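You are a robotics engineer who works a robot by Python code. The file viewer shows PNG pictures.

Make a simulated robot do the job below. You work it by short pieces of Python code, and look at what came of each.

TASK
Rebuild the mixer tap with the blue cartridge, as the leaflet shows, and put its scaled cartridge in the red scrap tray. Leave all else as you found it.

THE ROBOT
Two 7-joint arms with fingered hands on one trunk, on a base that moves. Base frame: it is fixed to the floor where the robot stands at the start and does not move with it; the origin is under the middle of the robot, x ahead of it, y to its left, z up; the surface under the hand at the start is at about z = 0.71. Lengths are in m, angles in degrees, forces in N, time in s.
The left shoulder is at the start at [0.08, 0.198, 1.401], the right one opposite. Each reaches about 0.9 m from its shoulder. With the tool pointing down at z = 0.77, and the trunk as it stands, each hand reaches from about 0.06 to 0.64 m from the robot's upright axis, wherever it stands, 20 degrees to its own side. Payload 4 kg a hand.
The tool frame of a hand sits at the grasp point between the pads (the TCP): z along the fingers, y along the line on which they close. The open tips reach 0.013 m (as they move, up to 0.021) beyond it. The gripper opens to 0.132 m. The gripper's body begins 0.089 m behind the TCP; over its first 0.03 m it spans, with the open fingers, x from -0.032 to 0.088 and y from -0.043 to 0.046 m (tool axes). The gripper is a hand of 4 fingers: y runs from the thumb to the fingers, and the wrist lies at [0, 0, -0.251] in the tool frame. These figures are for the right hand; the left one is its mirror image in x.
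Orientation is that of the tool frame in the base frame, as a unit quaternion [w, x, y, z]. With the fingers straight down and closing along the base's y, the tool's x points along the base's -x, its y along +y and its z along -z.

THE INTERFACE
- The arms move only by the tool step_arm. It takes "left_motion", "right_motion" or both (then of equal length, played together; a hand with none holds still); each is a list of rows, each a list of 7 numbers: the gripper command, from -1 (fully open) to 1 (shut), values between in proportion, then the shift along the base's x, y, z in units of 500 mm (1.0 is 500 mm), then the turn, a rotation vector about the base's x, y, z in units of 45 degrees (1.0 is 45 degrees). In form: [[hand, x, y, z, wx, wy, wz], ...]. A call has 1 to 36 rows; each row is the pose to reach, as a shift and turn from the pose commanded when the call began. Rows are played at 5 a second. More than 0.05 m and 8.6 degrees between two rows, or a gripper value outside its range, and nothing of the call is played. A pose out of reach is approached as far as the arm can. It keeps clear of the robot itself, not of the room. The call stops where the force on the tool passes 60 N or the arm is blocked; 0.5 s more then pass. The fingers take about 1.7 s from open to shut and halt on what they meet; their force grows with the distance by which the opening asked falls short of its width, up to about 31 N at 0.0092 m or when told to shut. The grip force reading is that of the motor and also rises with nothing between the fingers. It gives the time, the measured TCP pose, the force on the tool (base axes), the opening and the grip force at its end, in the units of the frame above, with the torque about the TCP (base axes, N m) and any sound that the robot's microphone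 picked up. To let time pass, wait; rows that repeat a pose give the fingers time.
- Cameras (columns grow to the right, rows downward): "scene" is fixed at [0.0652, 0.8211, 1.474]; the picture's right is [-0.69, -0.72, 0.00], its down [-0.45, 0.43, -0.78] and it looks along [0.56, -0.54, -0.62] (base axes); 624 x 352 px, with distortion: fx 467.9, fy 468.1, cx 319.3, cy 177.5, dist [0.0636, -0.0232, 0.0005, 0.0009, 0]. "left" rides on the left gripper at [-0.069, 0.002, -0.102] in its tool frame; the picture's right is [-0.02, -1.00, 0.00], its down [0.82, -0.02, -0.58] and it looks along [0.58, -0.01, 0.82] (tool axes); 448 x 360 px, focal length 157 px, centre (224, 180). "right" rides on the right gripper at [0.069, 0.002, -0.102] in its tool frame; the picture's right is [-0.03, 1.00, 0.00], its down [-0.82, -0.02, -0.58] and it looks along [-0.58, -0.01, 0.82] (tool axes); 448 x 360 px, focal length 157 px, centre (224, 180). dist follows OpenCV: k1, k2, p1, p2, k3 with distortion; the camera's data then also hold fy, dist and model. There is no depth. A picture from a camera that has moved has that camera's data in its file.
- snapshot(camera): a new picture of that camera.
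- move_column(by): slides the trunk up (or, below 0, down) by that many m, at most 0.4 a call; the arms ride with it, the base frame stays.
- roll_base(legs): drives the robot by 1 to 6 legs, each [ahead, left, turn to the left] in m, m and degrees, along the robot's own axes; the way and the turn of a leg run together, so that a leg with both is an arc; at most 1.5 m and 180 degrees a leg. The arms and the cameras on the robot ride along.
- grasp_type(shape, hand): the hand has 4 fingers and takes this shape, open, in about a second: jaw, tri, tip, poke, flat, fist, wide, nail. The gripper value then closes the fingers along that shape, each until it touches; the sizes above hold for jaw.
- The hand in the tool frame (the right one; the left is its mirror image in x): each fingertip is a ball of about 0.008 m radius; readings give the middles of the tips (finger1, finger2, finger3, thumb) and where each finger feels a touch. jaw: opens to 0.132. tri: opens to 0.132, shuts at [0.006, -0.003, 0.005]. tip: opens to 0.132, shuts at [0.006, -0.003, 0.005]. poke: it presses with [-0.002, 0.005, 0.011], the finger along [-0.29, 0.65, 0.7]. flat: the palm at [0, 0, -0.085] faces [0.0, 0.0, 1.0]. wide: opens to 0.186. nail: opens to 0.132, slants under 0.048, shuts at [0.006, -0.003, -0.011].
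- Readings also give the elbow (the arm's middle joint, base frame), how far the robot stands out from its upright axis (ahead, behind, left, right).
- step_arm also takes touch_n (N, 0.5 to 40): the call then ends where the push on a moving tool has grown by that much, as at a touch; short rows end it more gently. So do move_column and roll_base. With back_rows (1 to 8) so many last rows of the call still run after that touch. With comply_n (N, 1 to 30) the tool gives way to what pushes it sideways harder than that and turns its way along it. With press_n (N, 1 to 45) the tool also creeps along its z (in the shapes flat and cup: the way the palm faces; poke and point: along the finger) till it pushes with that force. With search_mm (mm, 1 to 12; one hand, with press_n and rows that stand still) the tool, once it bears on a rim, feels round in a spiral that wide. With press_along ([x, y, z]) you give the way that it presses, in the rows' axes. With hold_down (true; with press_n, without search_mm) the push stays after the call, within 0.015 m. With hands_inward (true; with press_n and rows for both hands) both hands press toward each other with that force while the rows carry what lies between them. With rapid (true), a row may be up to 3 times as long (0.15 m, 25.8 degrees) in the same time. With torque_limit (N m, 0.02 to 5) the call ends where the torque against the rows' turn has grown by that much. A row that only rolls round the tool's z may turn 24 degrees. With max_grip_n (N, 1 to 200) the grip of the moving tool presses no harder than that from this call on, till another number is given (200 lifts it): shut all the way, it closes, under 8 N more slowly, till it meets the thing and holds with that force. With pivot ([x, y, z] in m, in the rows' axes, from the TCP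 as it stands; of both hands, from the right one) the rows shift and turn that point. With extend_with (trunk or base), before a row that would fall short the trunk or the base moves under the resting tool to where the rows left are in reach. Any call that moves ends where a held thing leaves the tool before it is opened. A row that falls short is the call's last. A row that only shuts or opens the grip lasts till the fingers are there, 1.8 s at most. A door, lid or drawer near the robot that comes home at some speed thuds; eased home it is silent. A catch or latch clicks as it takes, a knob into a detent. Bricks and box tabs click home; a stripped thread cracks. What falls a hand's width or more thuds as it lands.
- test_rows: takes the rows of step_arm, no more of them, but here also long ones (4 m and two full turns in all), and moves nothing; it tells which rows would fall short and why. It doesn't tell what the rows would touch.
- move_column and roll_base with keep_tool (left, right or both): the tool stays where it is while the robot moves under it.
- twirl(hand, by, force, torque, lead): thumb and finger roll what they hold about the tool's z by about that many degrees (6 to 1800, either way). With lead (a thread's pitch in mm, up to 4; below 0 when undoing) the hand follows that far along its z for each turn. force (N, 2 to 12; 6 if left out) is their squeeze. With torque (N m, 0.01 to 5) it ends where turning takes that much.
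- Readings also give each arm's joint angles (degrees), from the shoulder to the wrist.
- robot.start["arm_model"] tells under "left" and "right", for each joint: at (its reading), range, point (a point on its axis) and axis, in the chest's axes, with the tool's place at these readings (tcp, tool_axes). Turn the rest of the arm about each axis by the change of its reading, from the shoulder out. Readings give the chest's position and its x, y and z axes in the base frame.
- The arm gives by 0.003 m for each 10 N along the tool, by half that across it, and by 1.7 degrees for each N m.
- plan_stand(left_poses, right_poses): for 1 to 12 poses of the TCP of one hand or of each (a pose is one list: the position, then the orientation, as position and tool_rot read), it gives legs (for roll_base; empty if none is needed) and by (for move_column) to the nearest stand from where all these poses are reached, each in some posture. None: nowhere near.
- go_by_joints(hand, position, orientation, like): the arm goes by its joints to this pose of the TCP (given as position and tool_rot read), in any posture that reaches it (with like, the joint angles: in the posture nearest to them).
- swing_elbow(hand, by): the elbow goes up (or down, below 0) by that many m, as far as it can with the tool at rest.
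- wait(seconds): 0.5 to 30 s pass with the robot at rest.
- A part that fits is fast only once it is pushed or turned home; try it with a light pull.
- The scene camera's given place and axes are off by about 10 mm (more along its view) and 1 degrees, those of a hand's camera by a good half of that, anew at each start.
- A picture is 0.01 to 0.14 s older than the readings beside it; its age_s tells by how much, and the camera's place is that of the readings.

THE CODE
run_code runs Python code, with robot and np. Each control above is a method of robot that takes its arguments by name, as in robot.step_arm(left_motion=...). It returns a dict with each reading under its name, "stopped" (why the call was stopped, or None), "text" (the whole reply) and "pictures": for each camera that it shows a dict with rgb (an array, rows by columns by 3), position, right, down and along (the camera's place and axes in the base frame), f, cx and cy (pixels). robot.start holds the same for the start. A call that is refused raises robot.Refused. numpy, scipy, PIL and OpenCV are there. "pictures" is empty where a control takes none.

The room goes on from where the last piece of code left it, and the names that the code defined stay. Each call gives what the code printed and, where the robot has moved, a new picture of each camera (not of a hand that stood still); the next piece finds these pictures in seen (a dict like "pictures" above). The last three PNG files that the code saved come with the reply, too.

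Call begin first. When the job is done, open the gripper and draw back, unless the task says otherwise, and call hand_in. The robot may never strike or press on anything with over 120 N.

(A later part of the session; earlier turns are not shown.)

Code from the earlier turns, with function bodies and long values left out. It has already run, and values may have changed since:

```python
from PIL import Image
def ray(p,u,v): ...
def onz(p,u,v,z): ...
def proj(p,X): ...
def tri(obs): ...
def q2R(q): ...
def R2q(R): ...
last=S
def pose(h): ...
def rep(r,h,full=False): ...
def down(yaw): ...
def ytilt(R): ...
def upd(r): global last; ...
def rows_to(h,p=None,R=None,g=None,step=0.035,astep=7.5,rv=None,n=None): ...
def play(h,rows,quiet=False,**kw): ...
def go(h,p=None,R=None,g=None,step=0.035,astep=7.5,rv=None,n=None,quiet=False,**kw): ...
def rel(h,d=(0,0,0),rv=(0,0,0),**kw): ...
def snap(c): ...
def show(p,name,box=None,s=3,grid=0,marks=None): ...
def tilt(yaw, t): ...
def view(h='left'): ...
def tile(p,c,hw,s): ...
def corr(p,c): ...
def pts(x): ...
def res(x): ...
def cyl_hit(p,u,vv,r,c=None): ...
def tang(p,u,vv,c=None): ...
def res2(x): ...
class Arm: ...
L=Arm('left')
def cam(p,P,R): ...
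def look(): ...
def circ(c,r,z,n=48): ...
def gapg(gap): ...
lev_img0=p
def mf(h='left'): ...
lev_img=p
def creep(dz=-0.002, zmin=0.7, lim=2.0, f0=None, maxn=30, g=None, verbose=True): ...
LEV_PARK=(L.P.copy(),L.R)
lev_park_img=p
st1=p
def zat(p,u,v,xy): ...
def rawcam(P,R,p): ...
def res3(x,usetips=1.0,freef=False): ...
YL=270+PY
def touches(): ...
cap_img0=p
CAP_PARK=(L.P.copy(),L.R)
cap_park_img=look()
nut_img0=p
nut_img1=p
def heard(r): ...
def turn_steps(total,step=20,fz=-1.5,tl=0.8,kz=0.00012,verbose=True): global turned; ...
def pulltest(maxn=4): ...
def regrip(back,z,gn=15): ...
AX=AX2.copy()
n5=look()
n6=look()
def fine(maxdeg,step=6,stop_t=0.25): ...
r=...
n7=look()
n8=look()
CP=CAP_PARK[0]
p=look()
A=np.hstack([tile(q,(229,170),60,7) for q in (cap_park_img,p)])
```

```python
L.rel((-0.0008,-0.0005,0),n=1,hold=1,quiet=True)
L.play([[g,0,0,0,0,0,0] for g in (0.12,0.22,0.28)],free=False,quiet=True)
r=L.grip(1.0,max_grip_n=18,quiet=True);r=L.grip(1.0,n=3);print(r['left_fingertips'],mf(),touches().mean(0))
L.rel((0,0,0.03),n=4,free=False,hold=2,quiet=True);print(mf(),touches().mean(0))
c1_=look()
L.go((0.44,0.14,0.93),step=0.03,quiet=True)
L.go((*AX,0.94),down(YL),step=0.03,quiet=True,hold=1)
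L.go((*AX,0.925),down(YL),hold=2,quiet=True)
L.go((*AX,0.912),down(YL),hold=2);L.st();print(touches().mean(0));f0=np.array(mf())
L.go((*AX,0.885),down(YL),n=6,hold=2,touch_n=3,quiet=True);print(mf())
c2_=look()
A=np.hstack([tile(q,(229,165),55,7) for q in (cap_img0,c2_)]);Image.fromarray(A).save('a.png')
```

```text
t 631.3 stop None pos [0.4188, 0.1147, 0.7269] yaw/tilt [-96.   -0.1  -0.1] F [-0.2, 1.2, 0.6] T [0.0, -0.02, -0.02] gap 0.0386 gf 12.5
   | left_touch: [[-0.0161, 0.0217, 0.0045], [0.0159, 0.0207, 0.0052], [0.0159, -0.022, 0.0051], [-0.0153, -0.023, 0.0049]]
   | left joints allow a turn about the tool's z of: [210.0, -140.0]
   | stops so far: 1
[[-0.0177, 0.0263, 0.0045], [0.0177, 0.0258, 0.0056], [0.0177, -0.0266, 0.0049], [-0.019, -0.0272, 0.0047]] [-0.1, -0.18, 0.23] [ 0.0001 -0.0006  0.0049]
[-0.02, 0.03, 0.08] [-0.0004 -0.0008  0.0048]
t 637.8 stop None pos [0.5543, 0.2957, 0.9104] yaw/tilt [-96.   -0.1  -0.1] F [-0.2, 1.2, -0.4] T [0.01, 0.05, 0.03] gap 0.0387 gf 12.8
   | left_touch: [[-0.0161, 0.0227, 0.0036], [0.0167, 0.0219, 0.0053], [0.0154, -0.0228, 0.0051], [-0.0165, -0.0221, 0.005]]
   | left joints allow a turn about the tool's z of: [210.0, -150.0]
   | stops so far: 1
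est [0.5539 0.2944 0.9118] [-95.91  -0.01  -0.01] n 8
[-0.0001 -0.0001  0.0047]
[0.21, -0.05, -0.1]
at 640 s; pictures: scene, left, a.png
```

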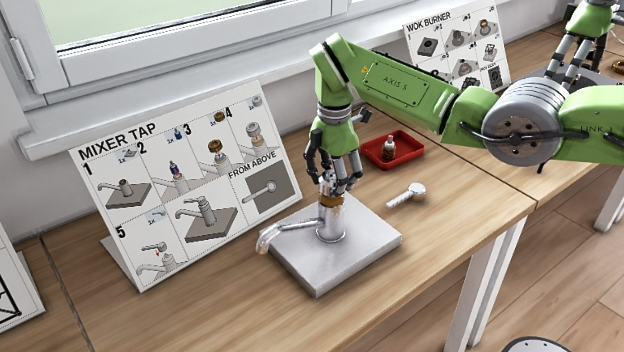

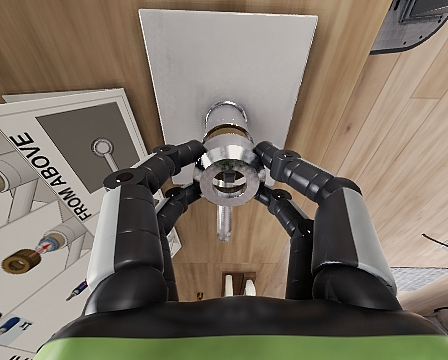

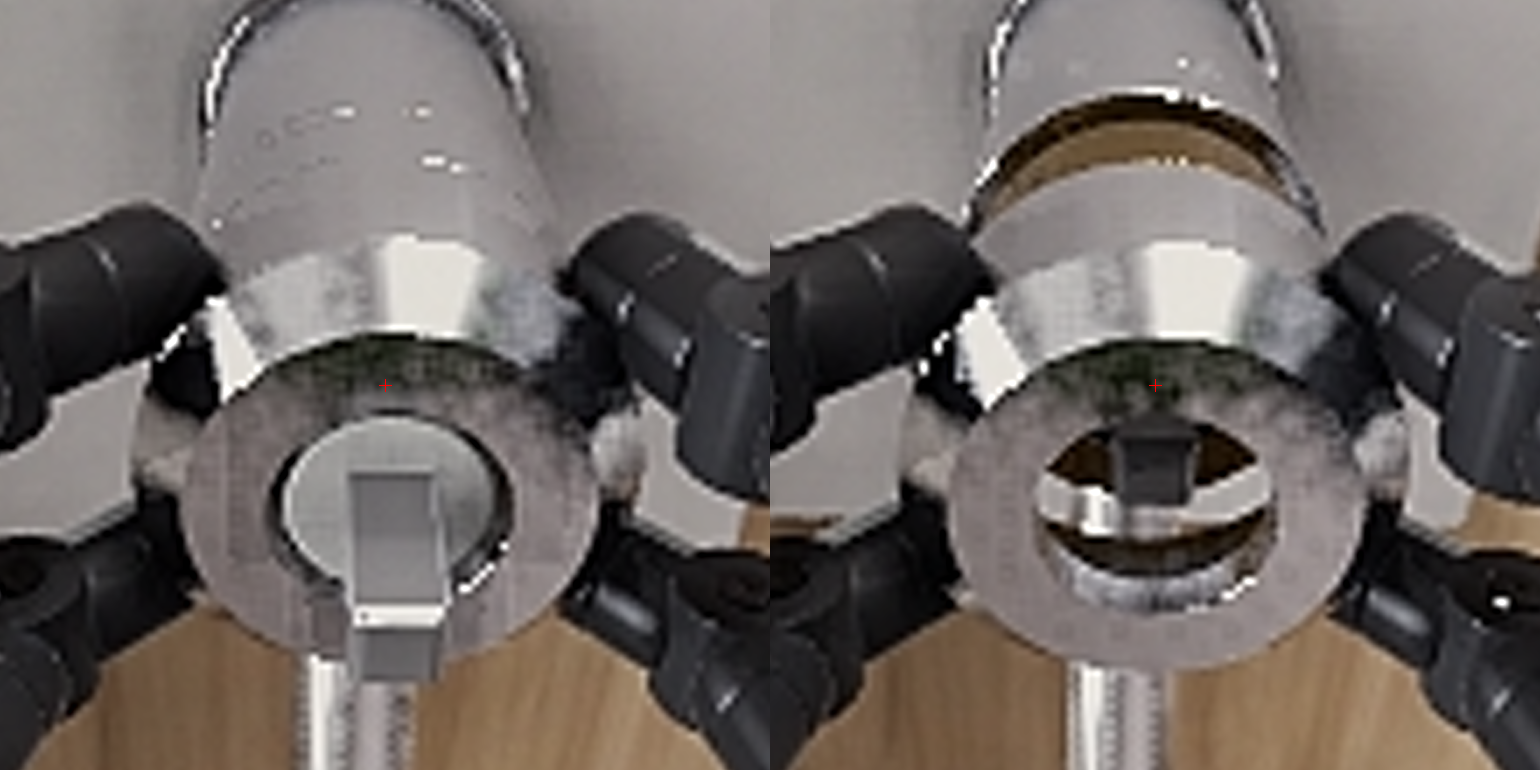

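```python
creep(dz=-0.002,zmin=0.862,f0=f0,lim=2.0)
if L.P[2]<0.864: creep(dz=-0.001,zmin=0.850,f0=f0,lim=9)
c3_=look()
A=np.hstack([tile(q,(229,165),55,7) for q in (cap_img0,c3_)]);Image.fromarray(A).save('a.png')
```

```text
0.8831 [0.554, 0.2932, 0.8829] [ 0.3  -0.05 -0.04] [-0.02, -0.03, 0.0] 0.0387 [] 
0.8811 [0.5541, 0.2933, 0.881] [-0.06 -0.07 -0.37] [0.0, 0.01, -0.04] 0.0388 [] 
0.8791 [0.5549, 0.2944, 0.8791] [-0.29 -0.18 -0.51] [0.01, 0.04, 0.0] 0.0388 [] 
0.8771 [0.5528, 0.2931, 0.8786] [-0.14 -0.08 -0.42] [0.03, 0.0, 0.01] 0.0388 [] 
0.8751 [0.5538, 0.2947, 0.8762] [-0.19  0.2  -0.34] [-0.04, -0.02, -0.03] 0.0388 [] 
0.8731 [0.5534, 0.2934, 0.8731] [ 0.29  0.02 -0.05] [-0.02, -0.01, 0.01] 0.0389 [] 
0.8711 [0.5544, 0.2944, 0.8709] [-0.11  0.77 -0.12] [0.0, -0.02, 0.01] 0.0393 [] 
0.8691 [0.5536, 0.2942, 0.8702] [-0.08  0.54 -0.21] [-0.01, 0.0, -0.01] 0.0393 [] 
0.8671 [0.5545, 0.2933, 0.868] [0.62 0.03 0.14] [0.04, -0.04, 0.02] 0.0393 [] 
0.8651 [0.554, 0.2943, 0.8658] [-0.29  0.79 -0.24] [0.01, 0.02, -0.01] 0.0388 [] 
0.8631 [0.5542, 0.2938, 0.8624] [ 0.32 -0.04 -0.15] [-0.02, 0.0, -0.03] 0.0388 [] 
0.8621 [0.5536, 0.294, 0.8632] [ 0.39  0.23 -0.45] [0.02, -0.01, 0.0] 0.0388 [] 
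0.8611 [0.5542, 0.294, 0.8616] [-0.26  0.38 -0.35] [-0.01, -0.04, 0.03] 0.0388 [] 
0.8601 [0.554, 0.2937, 0.8596] [-0.01  0.2  -0.19] [-0.02, -0.03, 0.01] 0.0388 [] 
0.8591 [0.5541, 0.2937, 0.8596] [-0.27  0.8  -0.44] [0.02, 0.01, -0.01] 0.0388 [] 
0.8581 [0.5547, 0.2932, 0.8586] [-0.44  1.47  0.22] [0.02, 0.0, 0.0] 0.0388 [] 
0.8571 [0.5548, 0.2944, 0.8585] [-0.33  1.71  0.03] [-0.03, -0.02, -0.01] 0.0388 [] 
0.8561 [0.5539, 0.2944, 0.8568] [-0.36  1.17  0.  ] [-0.03, 0.0, 0.01] 0.0388 [] 
0.8551 [0.5539, 0.2932, 0.8551] [-0.21  1.29 -0.18] [0.02, 0.01, 0.02] 0.0388 [] 
0.8541 [0.5537, 0.2933, 0.8549] [0.39 0.23 1.2 ] [-0.01, -0.04, 0.0] 0.0388 [] 
0.8531 [0.5539, 0.2937, 0.8548] [-0.52  1.66  3.82] [-0.03, -0.02, -0.02] 0.0387 ['heard: snap'] 
0.8521 [0.554, 0.2937, 0.8547] [-2.31  0.99  5.91] [-0.08, 0.02, 0.03] 0.0386 [] 
0.8511 [0.5541, 0.2937, 0.8546] [-2.9   0.95  7.71] [0.0, 0.07, 0.01] 0.0389 [] 
0.8501 [0.5541, 0.2937, 0.8546] [-3.07  1.02  7.71] [-0.04, 0.04, 0.0] 0.0389 []
at 666 s; pictures: scene, left, a.png
```

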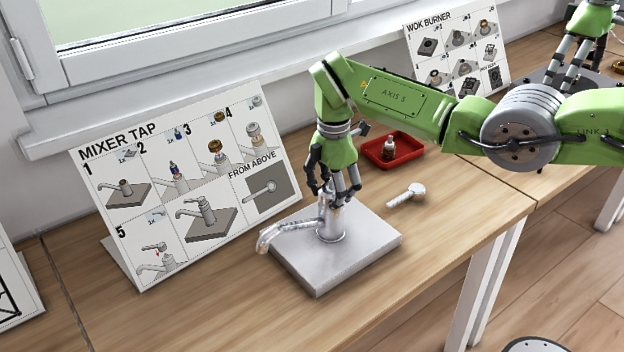

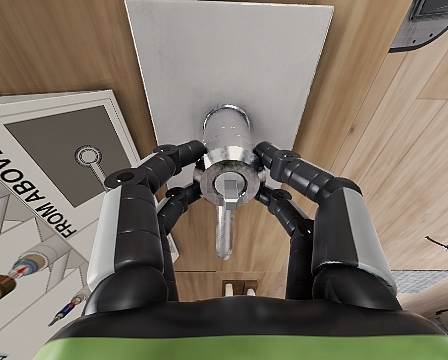

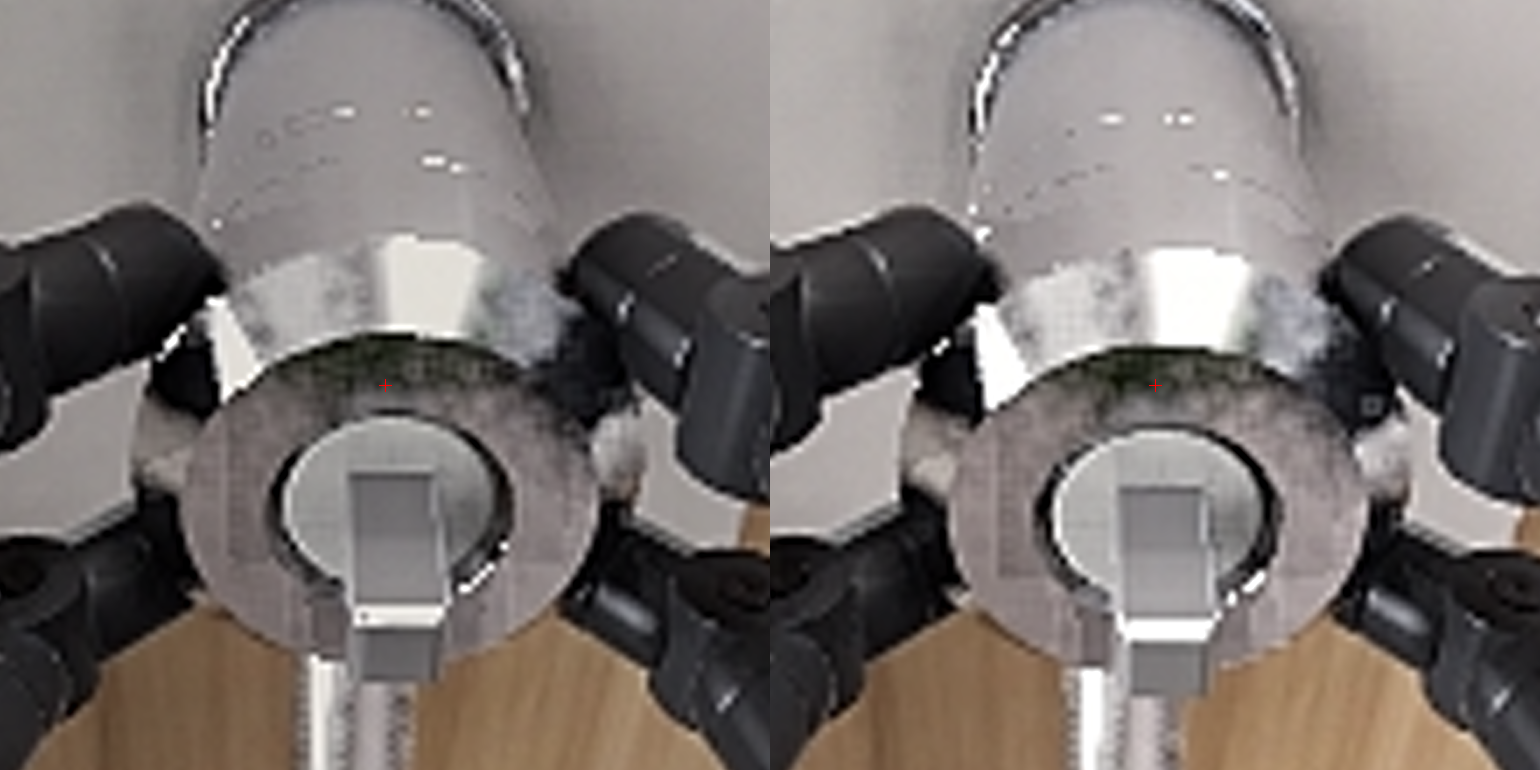

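```python
L.go((L.P[0],L.P[1],0.8538),n=2,hold=1,free=False,quiet=True);print(mf(),last['left_contact_force'])
L.play([[g,0,0,0,0,0,0] for g in (0.42,0.36,0.3,0.2,0.1,0,0)],free=False)
L.go((*AX,0.90),down(YL),n=4,hold=2,quiet=True)
st2=look()
A=np.hstack([tile(q,(229,155),35,10) for q in (st1,st2)]);Image.fromarray(A).save('a.png');print(st1['tcp'],st2['tcp'])
L.go((*AX,0.93),quiet=True)
LP=LEV_PARK[0]
L.go((0.52,0.06,0.90),down(YL),quiet=True)
L.go((LP[0],LP[1],0.80),down(YL),hold=1,quiet=True)
L.go((LP[0],LP[1],0.765),down(YL),hold=2,quiet=True)
L.go((LP[0],LP[1],0.745),down(YL),hold=2,quiet=True,touch_n=3)
L.go((LP[0],LP[1],0.7295),down(YL),n=3,hold=2,touch_n=3);L.st()
p=look()
A=np.hstack([tile(q,(229,195),70,6) for q in (lev_park_img,p)]);Image.fromarray(A).save('b.png')
```

```text
[-3.07, 1.02, 7.71] [-1.5, 1.4, 2.8]
t 668.8 stop None pos [0.5535, 0.2939, 0.8549] yaw/tilt [-96.   -0.1  -0.1] F [-0.7, 0.7, 0.3] T [0.0, -0.01, 0.02] gap 0.0652 gf 0.1
   | left joints allow a turn about the tool's z of: [200.0, -160.0]
   | stops so far: 1
[0.5546 0.2944 0.8999] [0.5538 0.2941 0.9   ]
t 678.0 stop None pos [0.5207, 0.0312, 0.7294] yaw/tilt [-96.    0.2   0.3] F [-0.1, 0.1, -0.2] T [0.01, -0.02, -0.01] gap 0.0653 gf 0.1
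   | left joints allow a turn about the tool's z of: [210.0, -130.0]
   | stops so far: 1
est [0.52   0.0303 0.7295] [-95.91   0.02   0.04] n 8
at 678 s; pictures: scene, left, a.png, b.png
```

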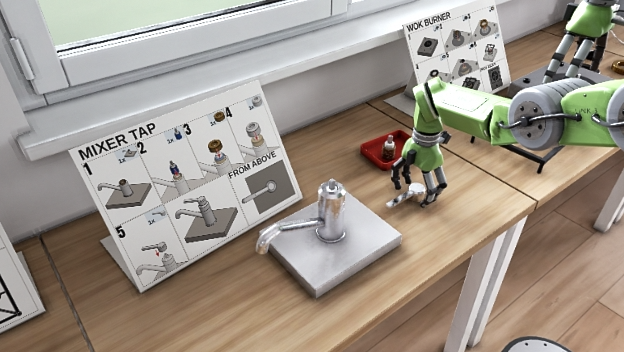

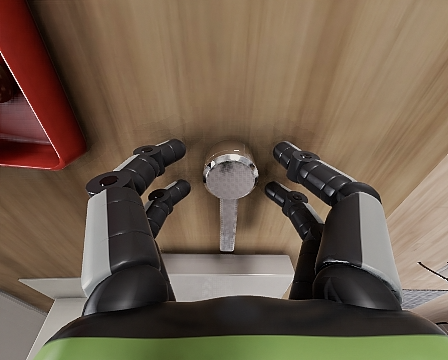

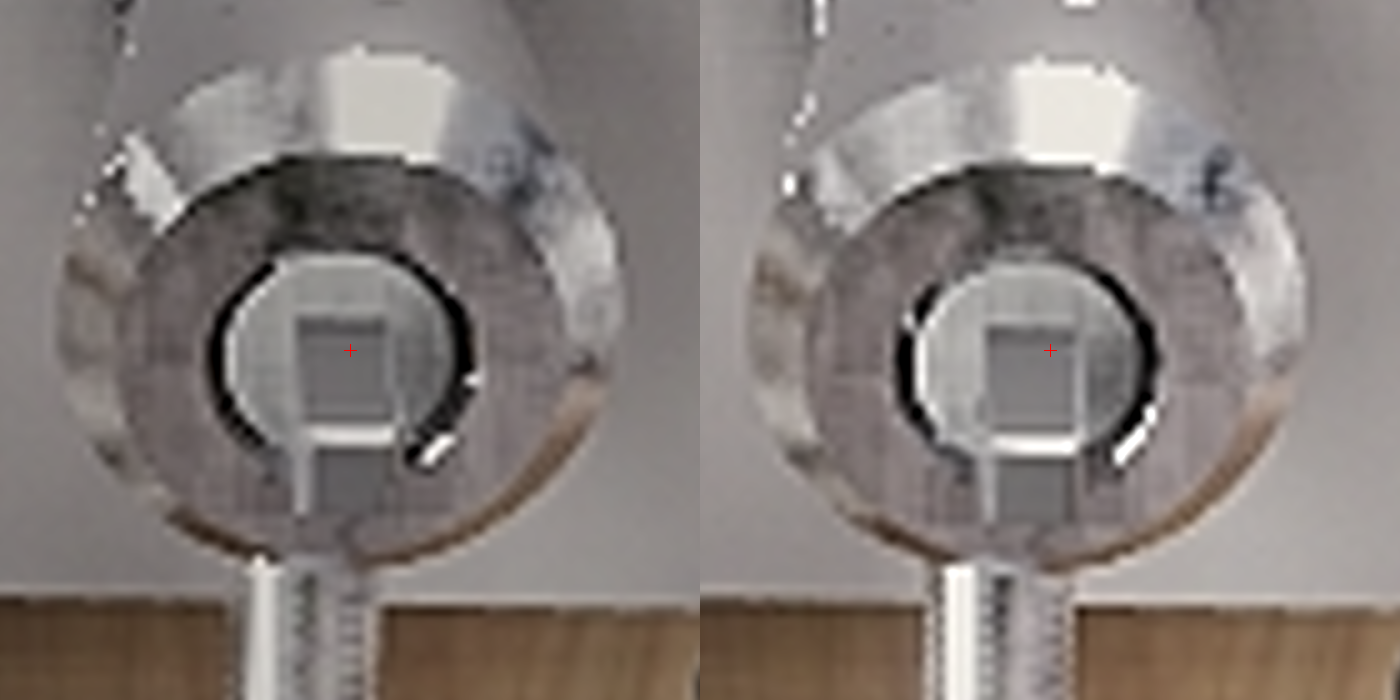

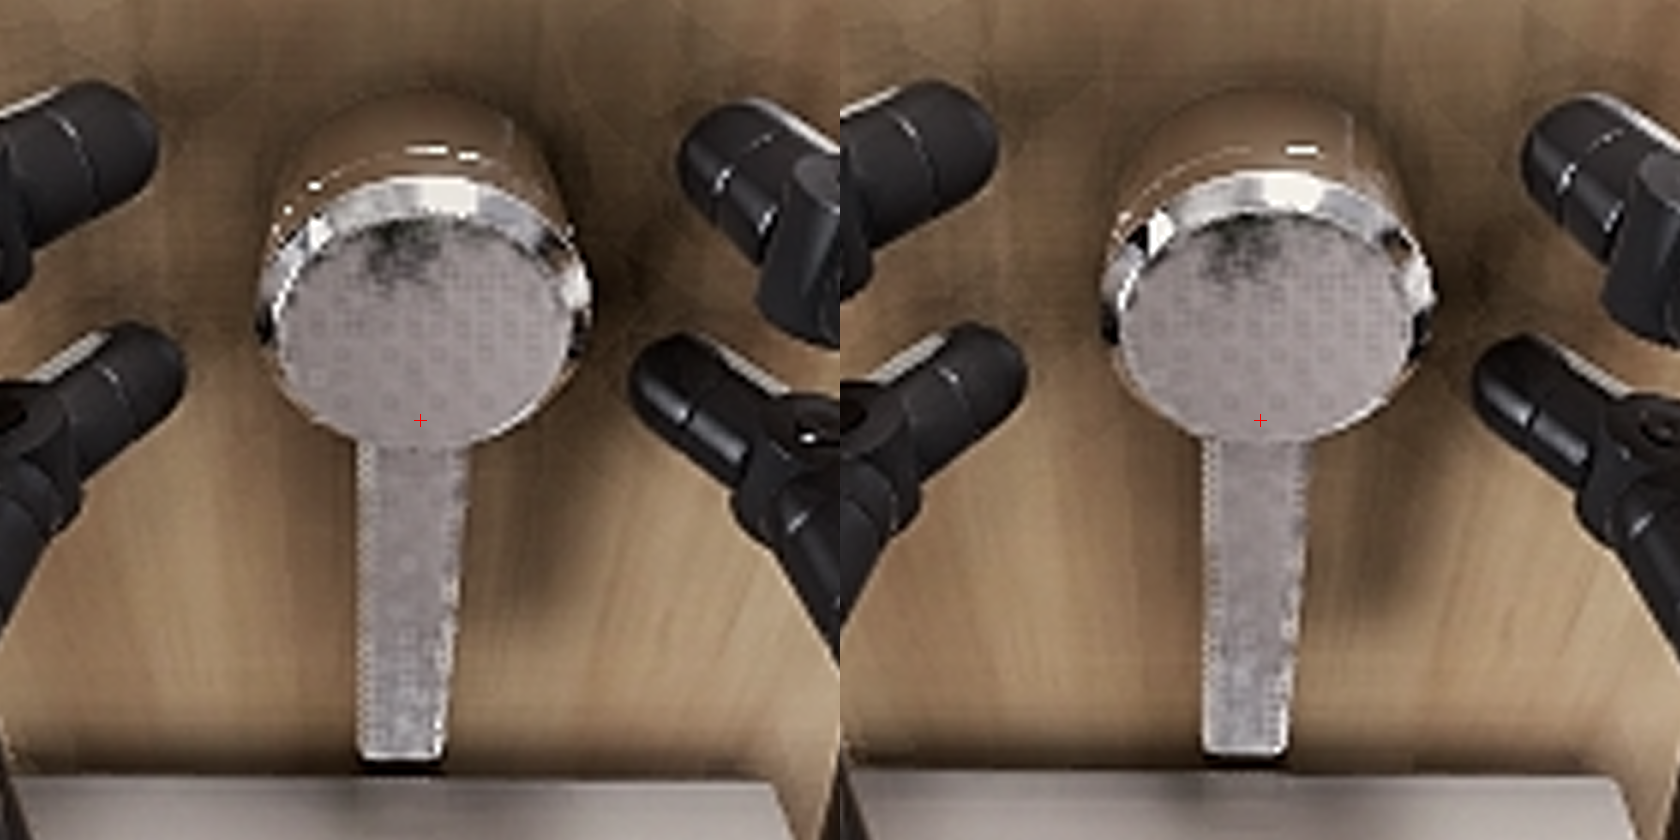

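```python
L.rel((-0.0007,-0.0003,0),n=1,hold=1,quiet=True)
L.play([[g,0,0,0,0,0,0] for g in (0.2,0.35,0.45,0.5)],free=False,quiet=True)
r=L.grip(1.0,max_grip_n=20,quiet=True);r=L.grip(1.0,n=3);print(r['left_fingertips'],mf(),touches().mean(0))
v0_=look()
L.rel((0,0,0.03),n=5,free=False,hold=2,quiet=True);print(mf(),touches().mean(0))
v1_=look()
L.go((0.52,0.05,0.93),step=0.025,quiet=True)
AXL=np.array([0.5543,0.2944])
L.go((*AXL,0.945),down(YL),step=0.025,quiet=True,hold=1)
L.go((*AXL,0.935),down(YL),hold=2,quiet=True)
L.go((*AXL,0.925),down(YL),hold=2,quiet=True)
L.go((*AXL,0.918),down(YL),hold=2);L.st();print(touches().mean(0));f0=np.array(mf())
v2_=look()
A=np.hstack([tile(q,(229,185),75,4) for q in (lev_img,v0_,v2_)]);Image.fromarray(A).save('a.png')
show(snap('scene'),'c.png',box=(280,140,365,225),s=11,grid=10)
```

```text
t 682.8 stop None pos [0.5199, 0.0301, 0.7307] yaw/tilt [-96.    0.3   0.2] F [0.6, 0.7, -0.4] T [0.0, -0.01, -0.03] gap 0.022 gf 13.7
   | left_touch: [[-0.0151, 0.0142, 0.0055], [0.0149, 0.013, 0.0032], [0.0153, -0.0141, 0.0048], [-0.0154, -0.0134, 0.0045]]
   | left joints allow a turn about the tool's z of: [210.0, -130.0]
   | stops so far: 1
[[-0.0168, 0.0183, 0.0051], [0.0184, 0.016, 0.0038], [0.0175, -0.0165, 0.0049], [-0.0193, -0.018, 0.0052]] [-0.27, -0.04, 0.1] [-0.0001 -0.0001  0.0045]
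[-0.31, 0.4, -0.89] [-0.0002  0.      0.004 ]
t 693.1 stop None pos [0.5549, 0.2938, 0.9184] yaw/tilt [-95.9  -0.   -0.2] F [0.3, -0.4, -0.7] T [0.0, 0.01, -0.01] gap 0.0218 gf 20.4
   | left_touch: [[-0.0145, 0.014, 0.0041], [0.015, 0.0142, 0.004], [0.0153, -0.0132, 0.0043], [-0.0156, -0.013, 0.0035]]
   | left joints allow a turn about the tool's z of: [210.0, -150.0]
   | stops so far: 1
est [0.5544 0.2943 0.9181] [-95.9   -0.    -0.02] n 8
[0.     0.0005 0.004 ]
at 693 s; pictures: scene, left, a.png, c.png
```

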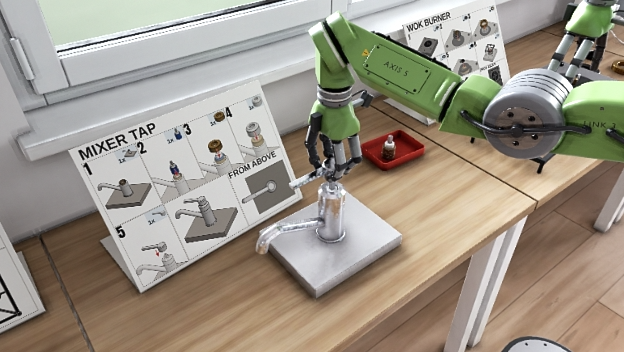

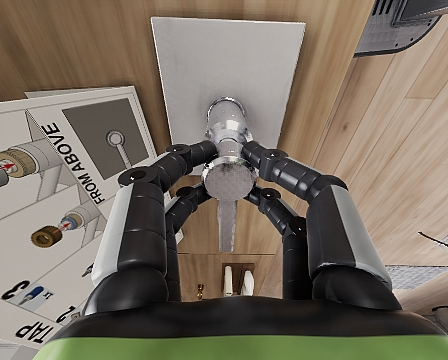

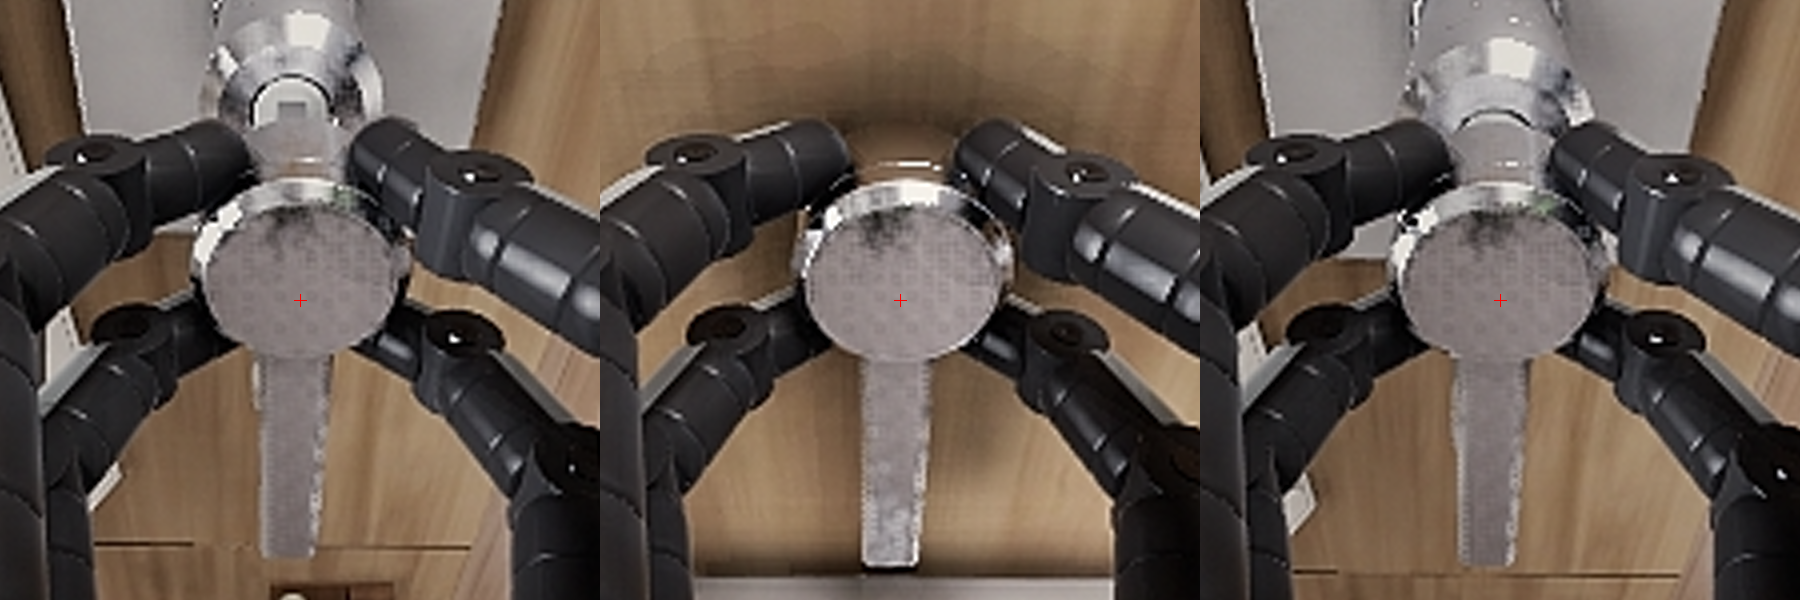

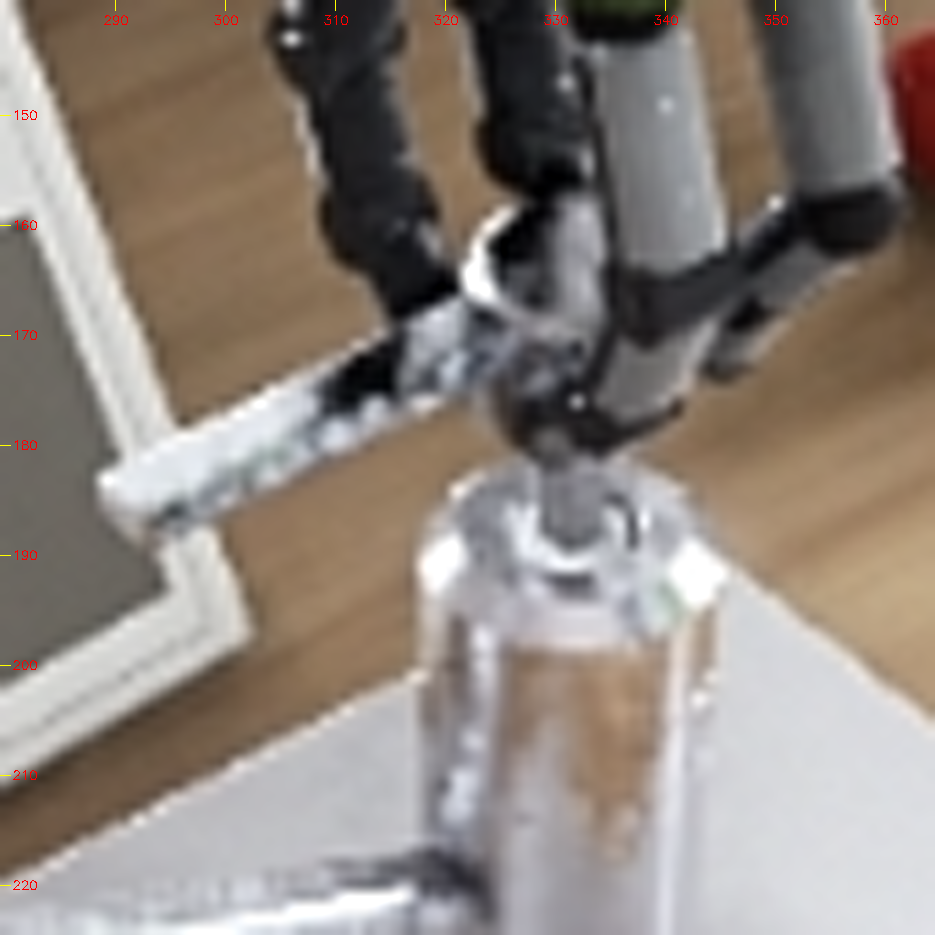

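```python
creep(dz=-0.0015,zmin=0.893,f0=f0,lim=2.0)
v3_=look()
A=np.hstack([tile(q,(229,185),75,5) for q in (v2_,v3_)]);Image.fromarray(A).save('a.png')
show(snap('scene'),'c.png',box=(280,140,365,225),s=11,grid=10)
```

```text
0.9166 [0.5541, 0.2948, 0.9167] [-0.17 -0.25 -1.42] [0.0, 0.0, 0.01] 0.0218 [] 
0.9151 [0.5542, 0.2932, 0.9144] [-0.22 -0.09 -1.14] [0.0, 0.01, -0.01] 0.0223 [] 
0.9136 [0.5539, 0.2951, 0.9136] [-0.18 -0.09 -0.99] [-0.01, -0.02, -0.01] 0.0222 [] 
0.9121 [0.5546, 0.2944, 0.9117] [-0.25 -0.13 -1.42] [0.0, -0.01, 0.02] 0.0222 [] 
0.9106 [0.5557, 0.294, 0.9105] [-0.01 -0.04 -1.14] [-0.04, 0.01, 0.03] 0.0222 [] 
0.9091 [0.5531, 0.2936, 0.9092] [ 0.21 -0.15 -0.88] [0.02, 0.02, -0.01] 0.0221 [] 
0.9076 [0.5543, 0.2941, 0.9079] [-0.11 -0.53 -0.92] [0.0, 0.02, -0.02] 0.0221 [] 
0.9061 [0.5541, 0.2932, 0.9054] [ 0.24 -0.06 -0.84] [0.0, 0.02, -0.04] 0.0221 [] 
0.9046 [0.5535, 0.2938, 0.9049] [-0.18  1.35  0.4 ] [0.03, 0.0, 0.01] 0.0222 [] 
0.9031 [0.5545, 0.2945, 0.905] [-0.29  2.08  1.3 ] [0.03, 0.03, -0.02] 0.0222 []
at 704 s; pictures: scene, left, a.png, c.png
```

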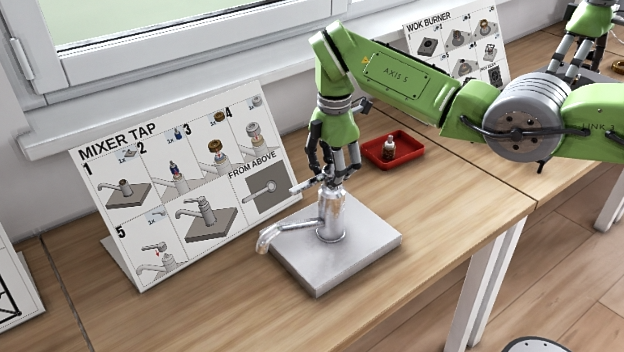

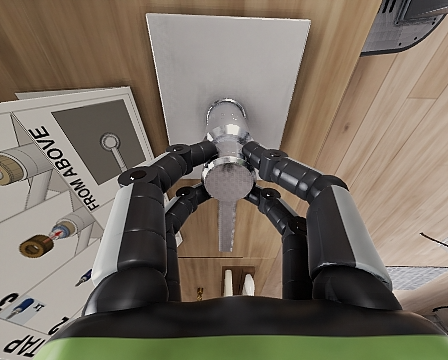

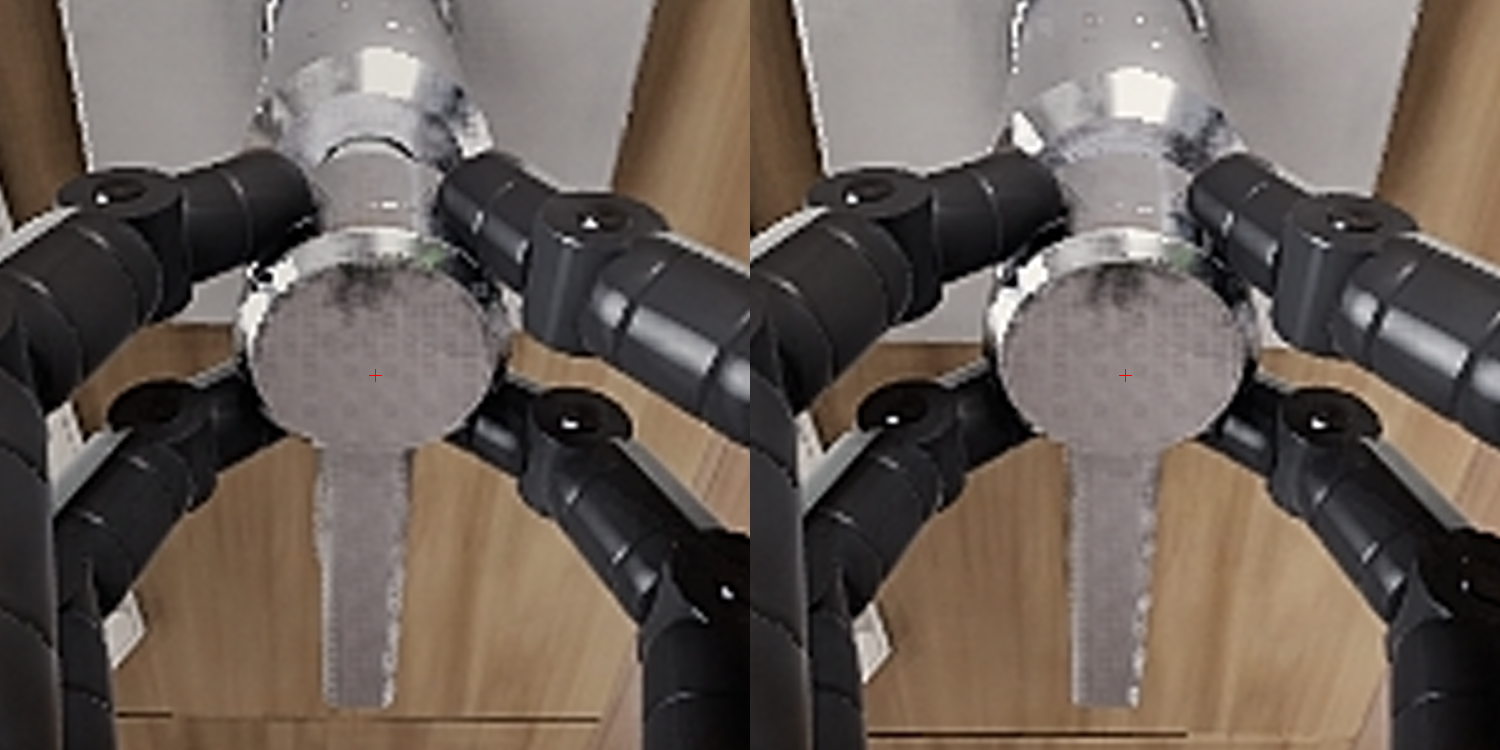

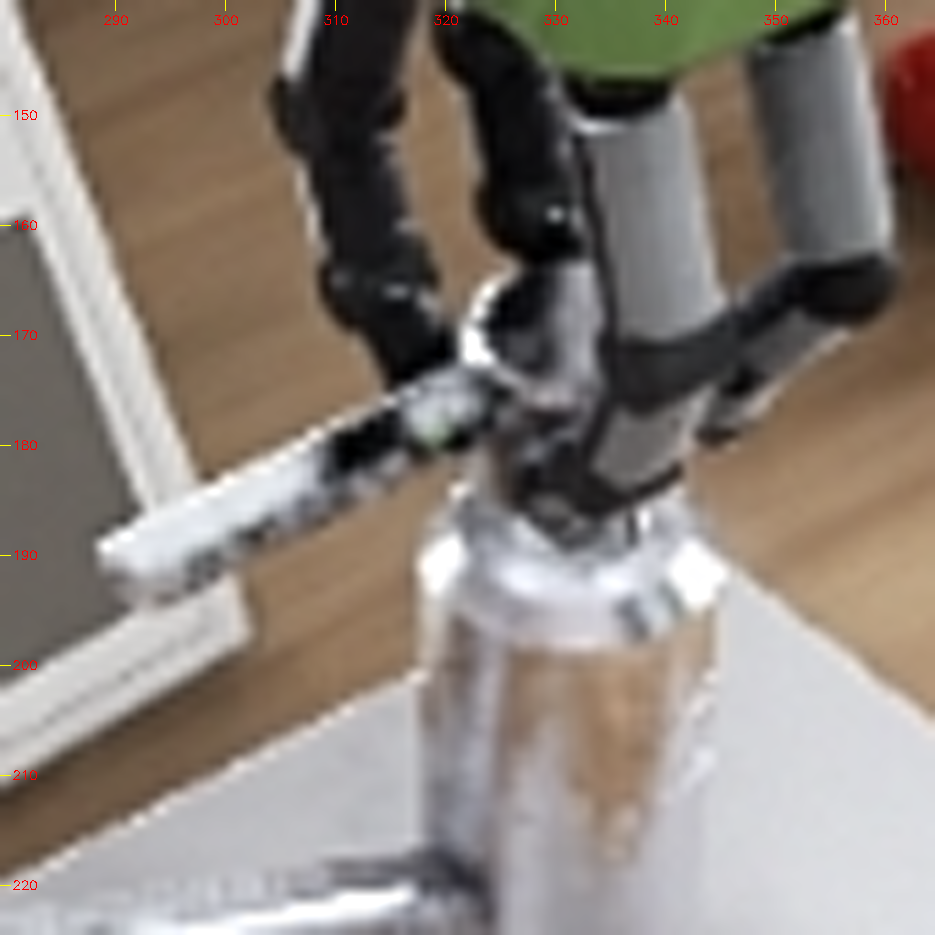

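```python
r=L.rel((0,0.001,0.0005),n=1,hold=2,free=False,quiet=True);print(mf())
creep(dz=-0.0015,zmin=0.892,f0=f0,lim=3.5)
v3_=look()
A=np.hstack([tile(q,(229,185),75,5) for q in (v2_,v3_)]);Image.fromarray(A).save('a.png')
```

```text
[0.05, 1.11, -0.84]
0.9021 [0.5534, 0.2948, 0.9022] [-0.68  1.08 -0.53] [0.01, 0.0, -0.02] 0.0221 [] 
0.9006 [0.5545, 0.2956, 0.9013] [-1.2   1.77 -0.17] [0.0, -0.01, -0.02] 0.0221 [] 
0.8991 [0.5537, 0.2953, 0.8989] [-2.68  0.31  0.01] [-0.02, 0.01, 0.0] 0.0229 [] 
0.8976 [0.5553, 0.2938, 0.8985] [-1.88  1.1   0.08] [0.04, 0.01, 0.01] 0.0229 [] 
0.8961 [0.5539, 0.2952, 0.8971] [-1.51  1.56 -0.06] [0.01, -0.01, -0.01] 0.0225 [] 
0.8946 [0.5545, 0.2931, 0.896] [-1.2   1.44  0.03] [0.01, 0.01, -0.02] 0.0225 [] 
0.8931 [0.5544, 0.2932, 0.8933] [-0.68  1.33 -0.23] [0.03, 0.02, 0.04] 0.0217 []
at 713 s; pictures: scene, left, a.png
```

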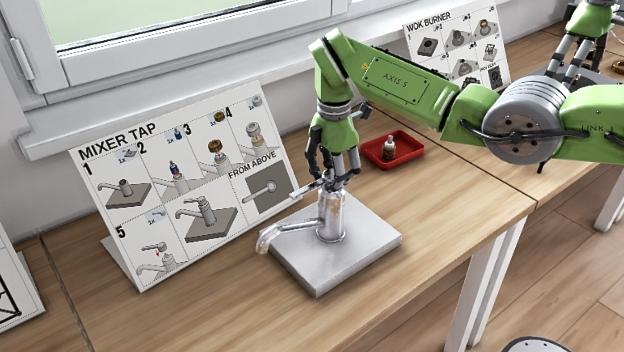

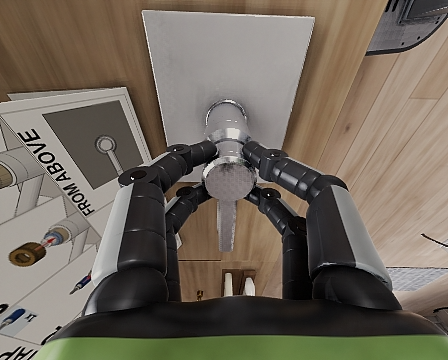

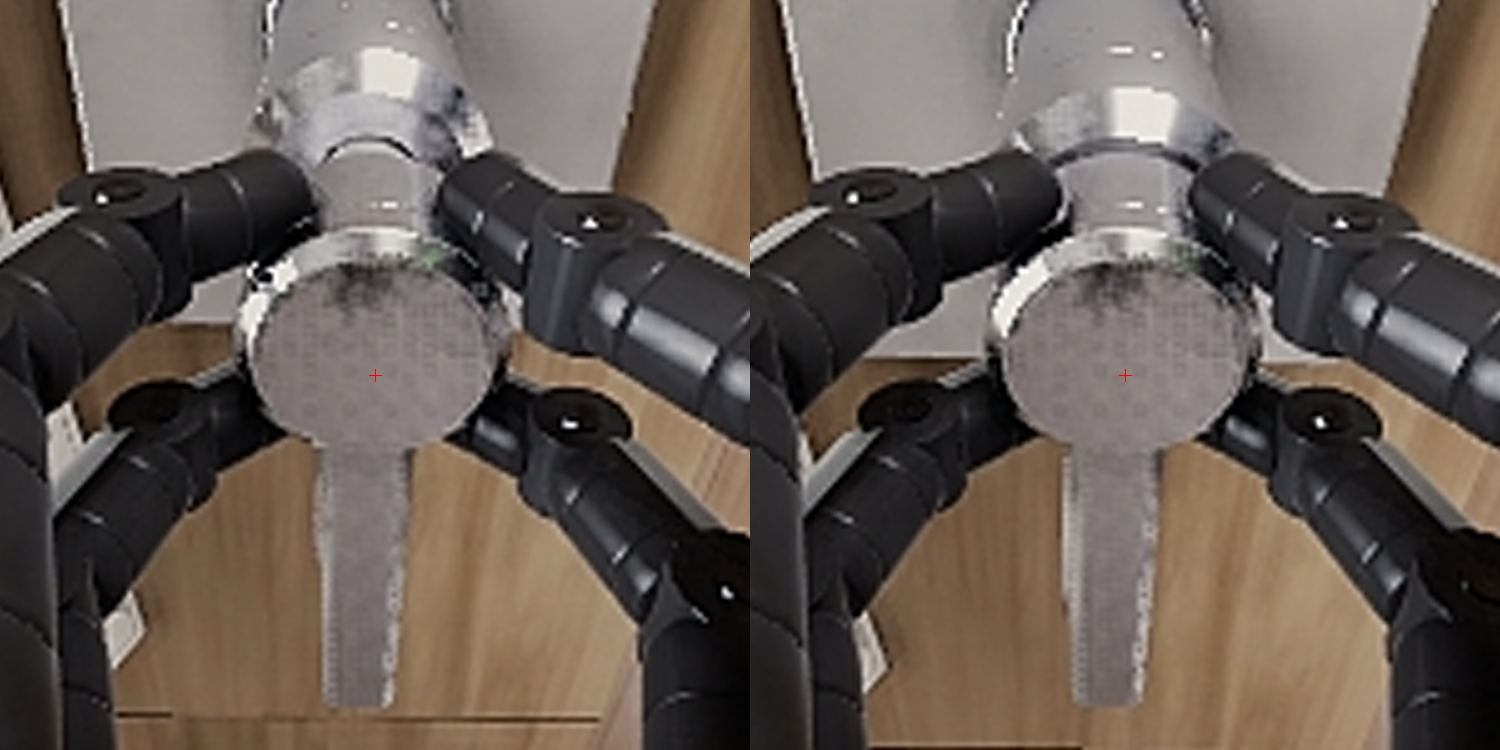

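```python
L.rel((-0.0003,0.0003,0),n=1,free=False,quiet=True)
for i in range(11):
    r=L.rel((0,0,-0.001),n=1,hold=2,free=False,quiet=True);h=heard(r)
    print(round(L.P[2],4),r['left_position'],mf(),r['left_finger_gap'],h)
    if h or mf()[2]>10 or r['stopped']: break
v4_=look()
A=np.hstack([tile(q,(229,185),75,5) for q in (lev_img0,v4_)]);Image.fromarray(A).save('a.png')
```

```text
0.8921 [0.5541, 0.2946, 0.892] [-0.23, 0.44, -0.51] 0.0219 []
0.8911 [0.5537, 0.2948, 0.8918] [-0.05, 0.05, -1.11] 0.0219 []
0.8901 [0.5544, 0.2946, 0.891] [-0.15, 0.65, -0.54] 0.0219 []
0.8891 [0.5548, 0.2954, 0.889] [0.13, -0.5, -0.11] 0.022 ['heard: snap']
at 718 s; pictures: scene, left, a.png
```

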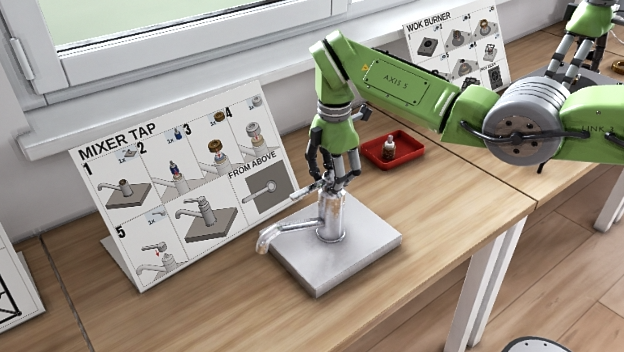

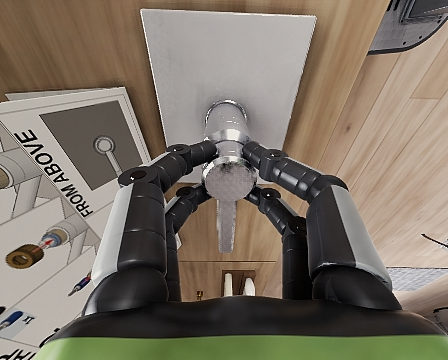

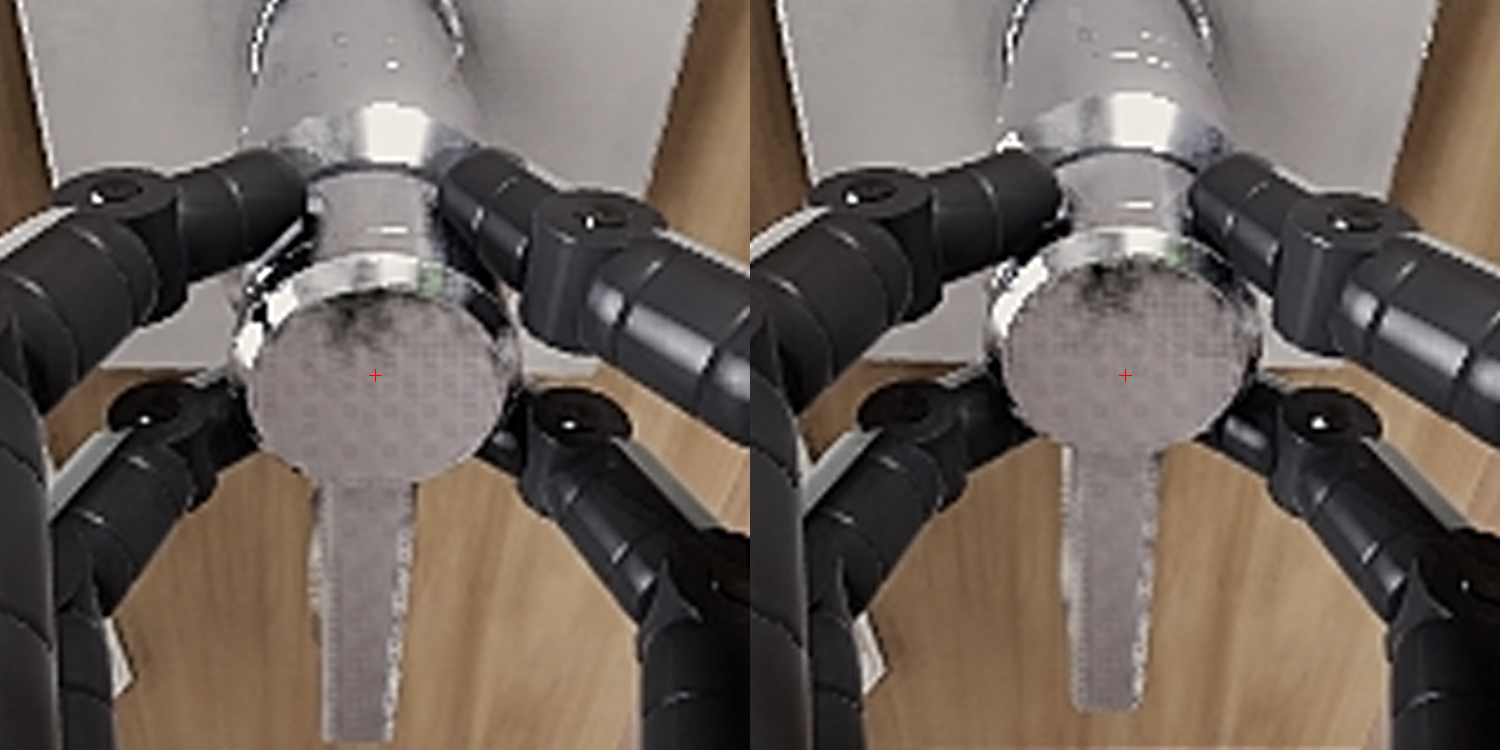

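```python
for i in range(4):
    r=L.rel((0,0,-0.001),n=1,hold=2,free=False,quiet=True);h=heard(r)
    print(round(L.P[2],4),r['left_position'],mf(),r['left_finger_gap'],h)
    if mf()[2]>3.5 or r['stopped']: break
L.rel((0,0,0.001),n=1,hold=2,free=False,quiet=True);print(mf(),heard(last))
r=L.play([[g,0,0,0,0,0,0] for g in (0.72,0.66,0.6,0.55,0.5,0.4,0.3,0.2,0.1,0,0)],free=False)
r=L.go((0.5543,0.2944,0.90),down(YL),n=3,hold=2)
v5_=look()
r=L.go((0.5543,0.2944,0.95),down(YL),n=3,hold=2)
show(v5_,'a.png',box=(140,90,320,270),s=6,grid=10,marks=[proj(v5_,X) for X in circ((0.5543,0.2944),0.018,0.8975)])
```

```text
0.8881 [0.5548, 0.2954, 0.8889] [0.66, -0.11, 3.18] 0.022 []
0.8871 [0.5548, 0.2954, 0.8889] [0.33, -0.56, 2.96] 0.022 []
0.8861 [0.5549, 0.2954, 0.8888] [0.17, -0.33, 4.82] 0.0219 []
[-0.14, -0.48, 4.73] []
t 727.0 stop None pos [0.5543, 0.2948, 0.8908] yaw/tilt [-96.    0.2  -0. ] F [0.5, -0.2, -0.5] T [0.01, 0.03, 0.01] gap 0.0655 gf 0.1
   | left joints allow a turn about the tool's z of: [210.0, -150.0]
   | stops so far: 1
t 728.0 stop None pos [0.5536, 0.2942, 0.8995] yaw/tilt [-96.    0.2  -0. ] F [0.5, 0.5, 0.9] T [-0.03, 0.01, 0.0] gap 0.0655 gf 0.0
   | left joints allow a turn about the tool's z of: [210.0, -150.0]
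   | stops so far: 1
t 729.4 stop None pos [0.5537, 0.2934, 0.9497] yaw/tilt [-96.    0.2  -0. ] F [0.2, -0.2, -0.2] T [0.0, 0.03, -0.02] gap 0.0652 gf 0.0
   | left joints allow a turn about the tool's z of: [230.0, -150.0]
   | stops so far: 1
at 729 s; pictures: scene, left, a.png
```

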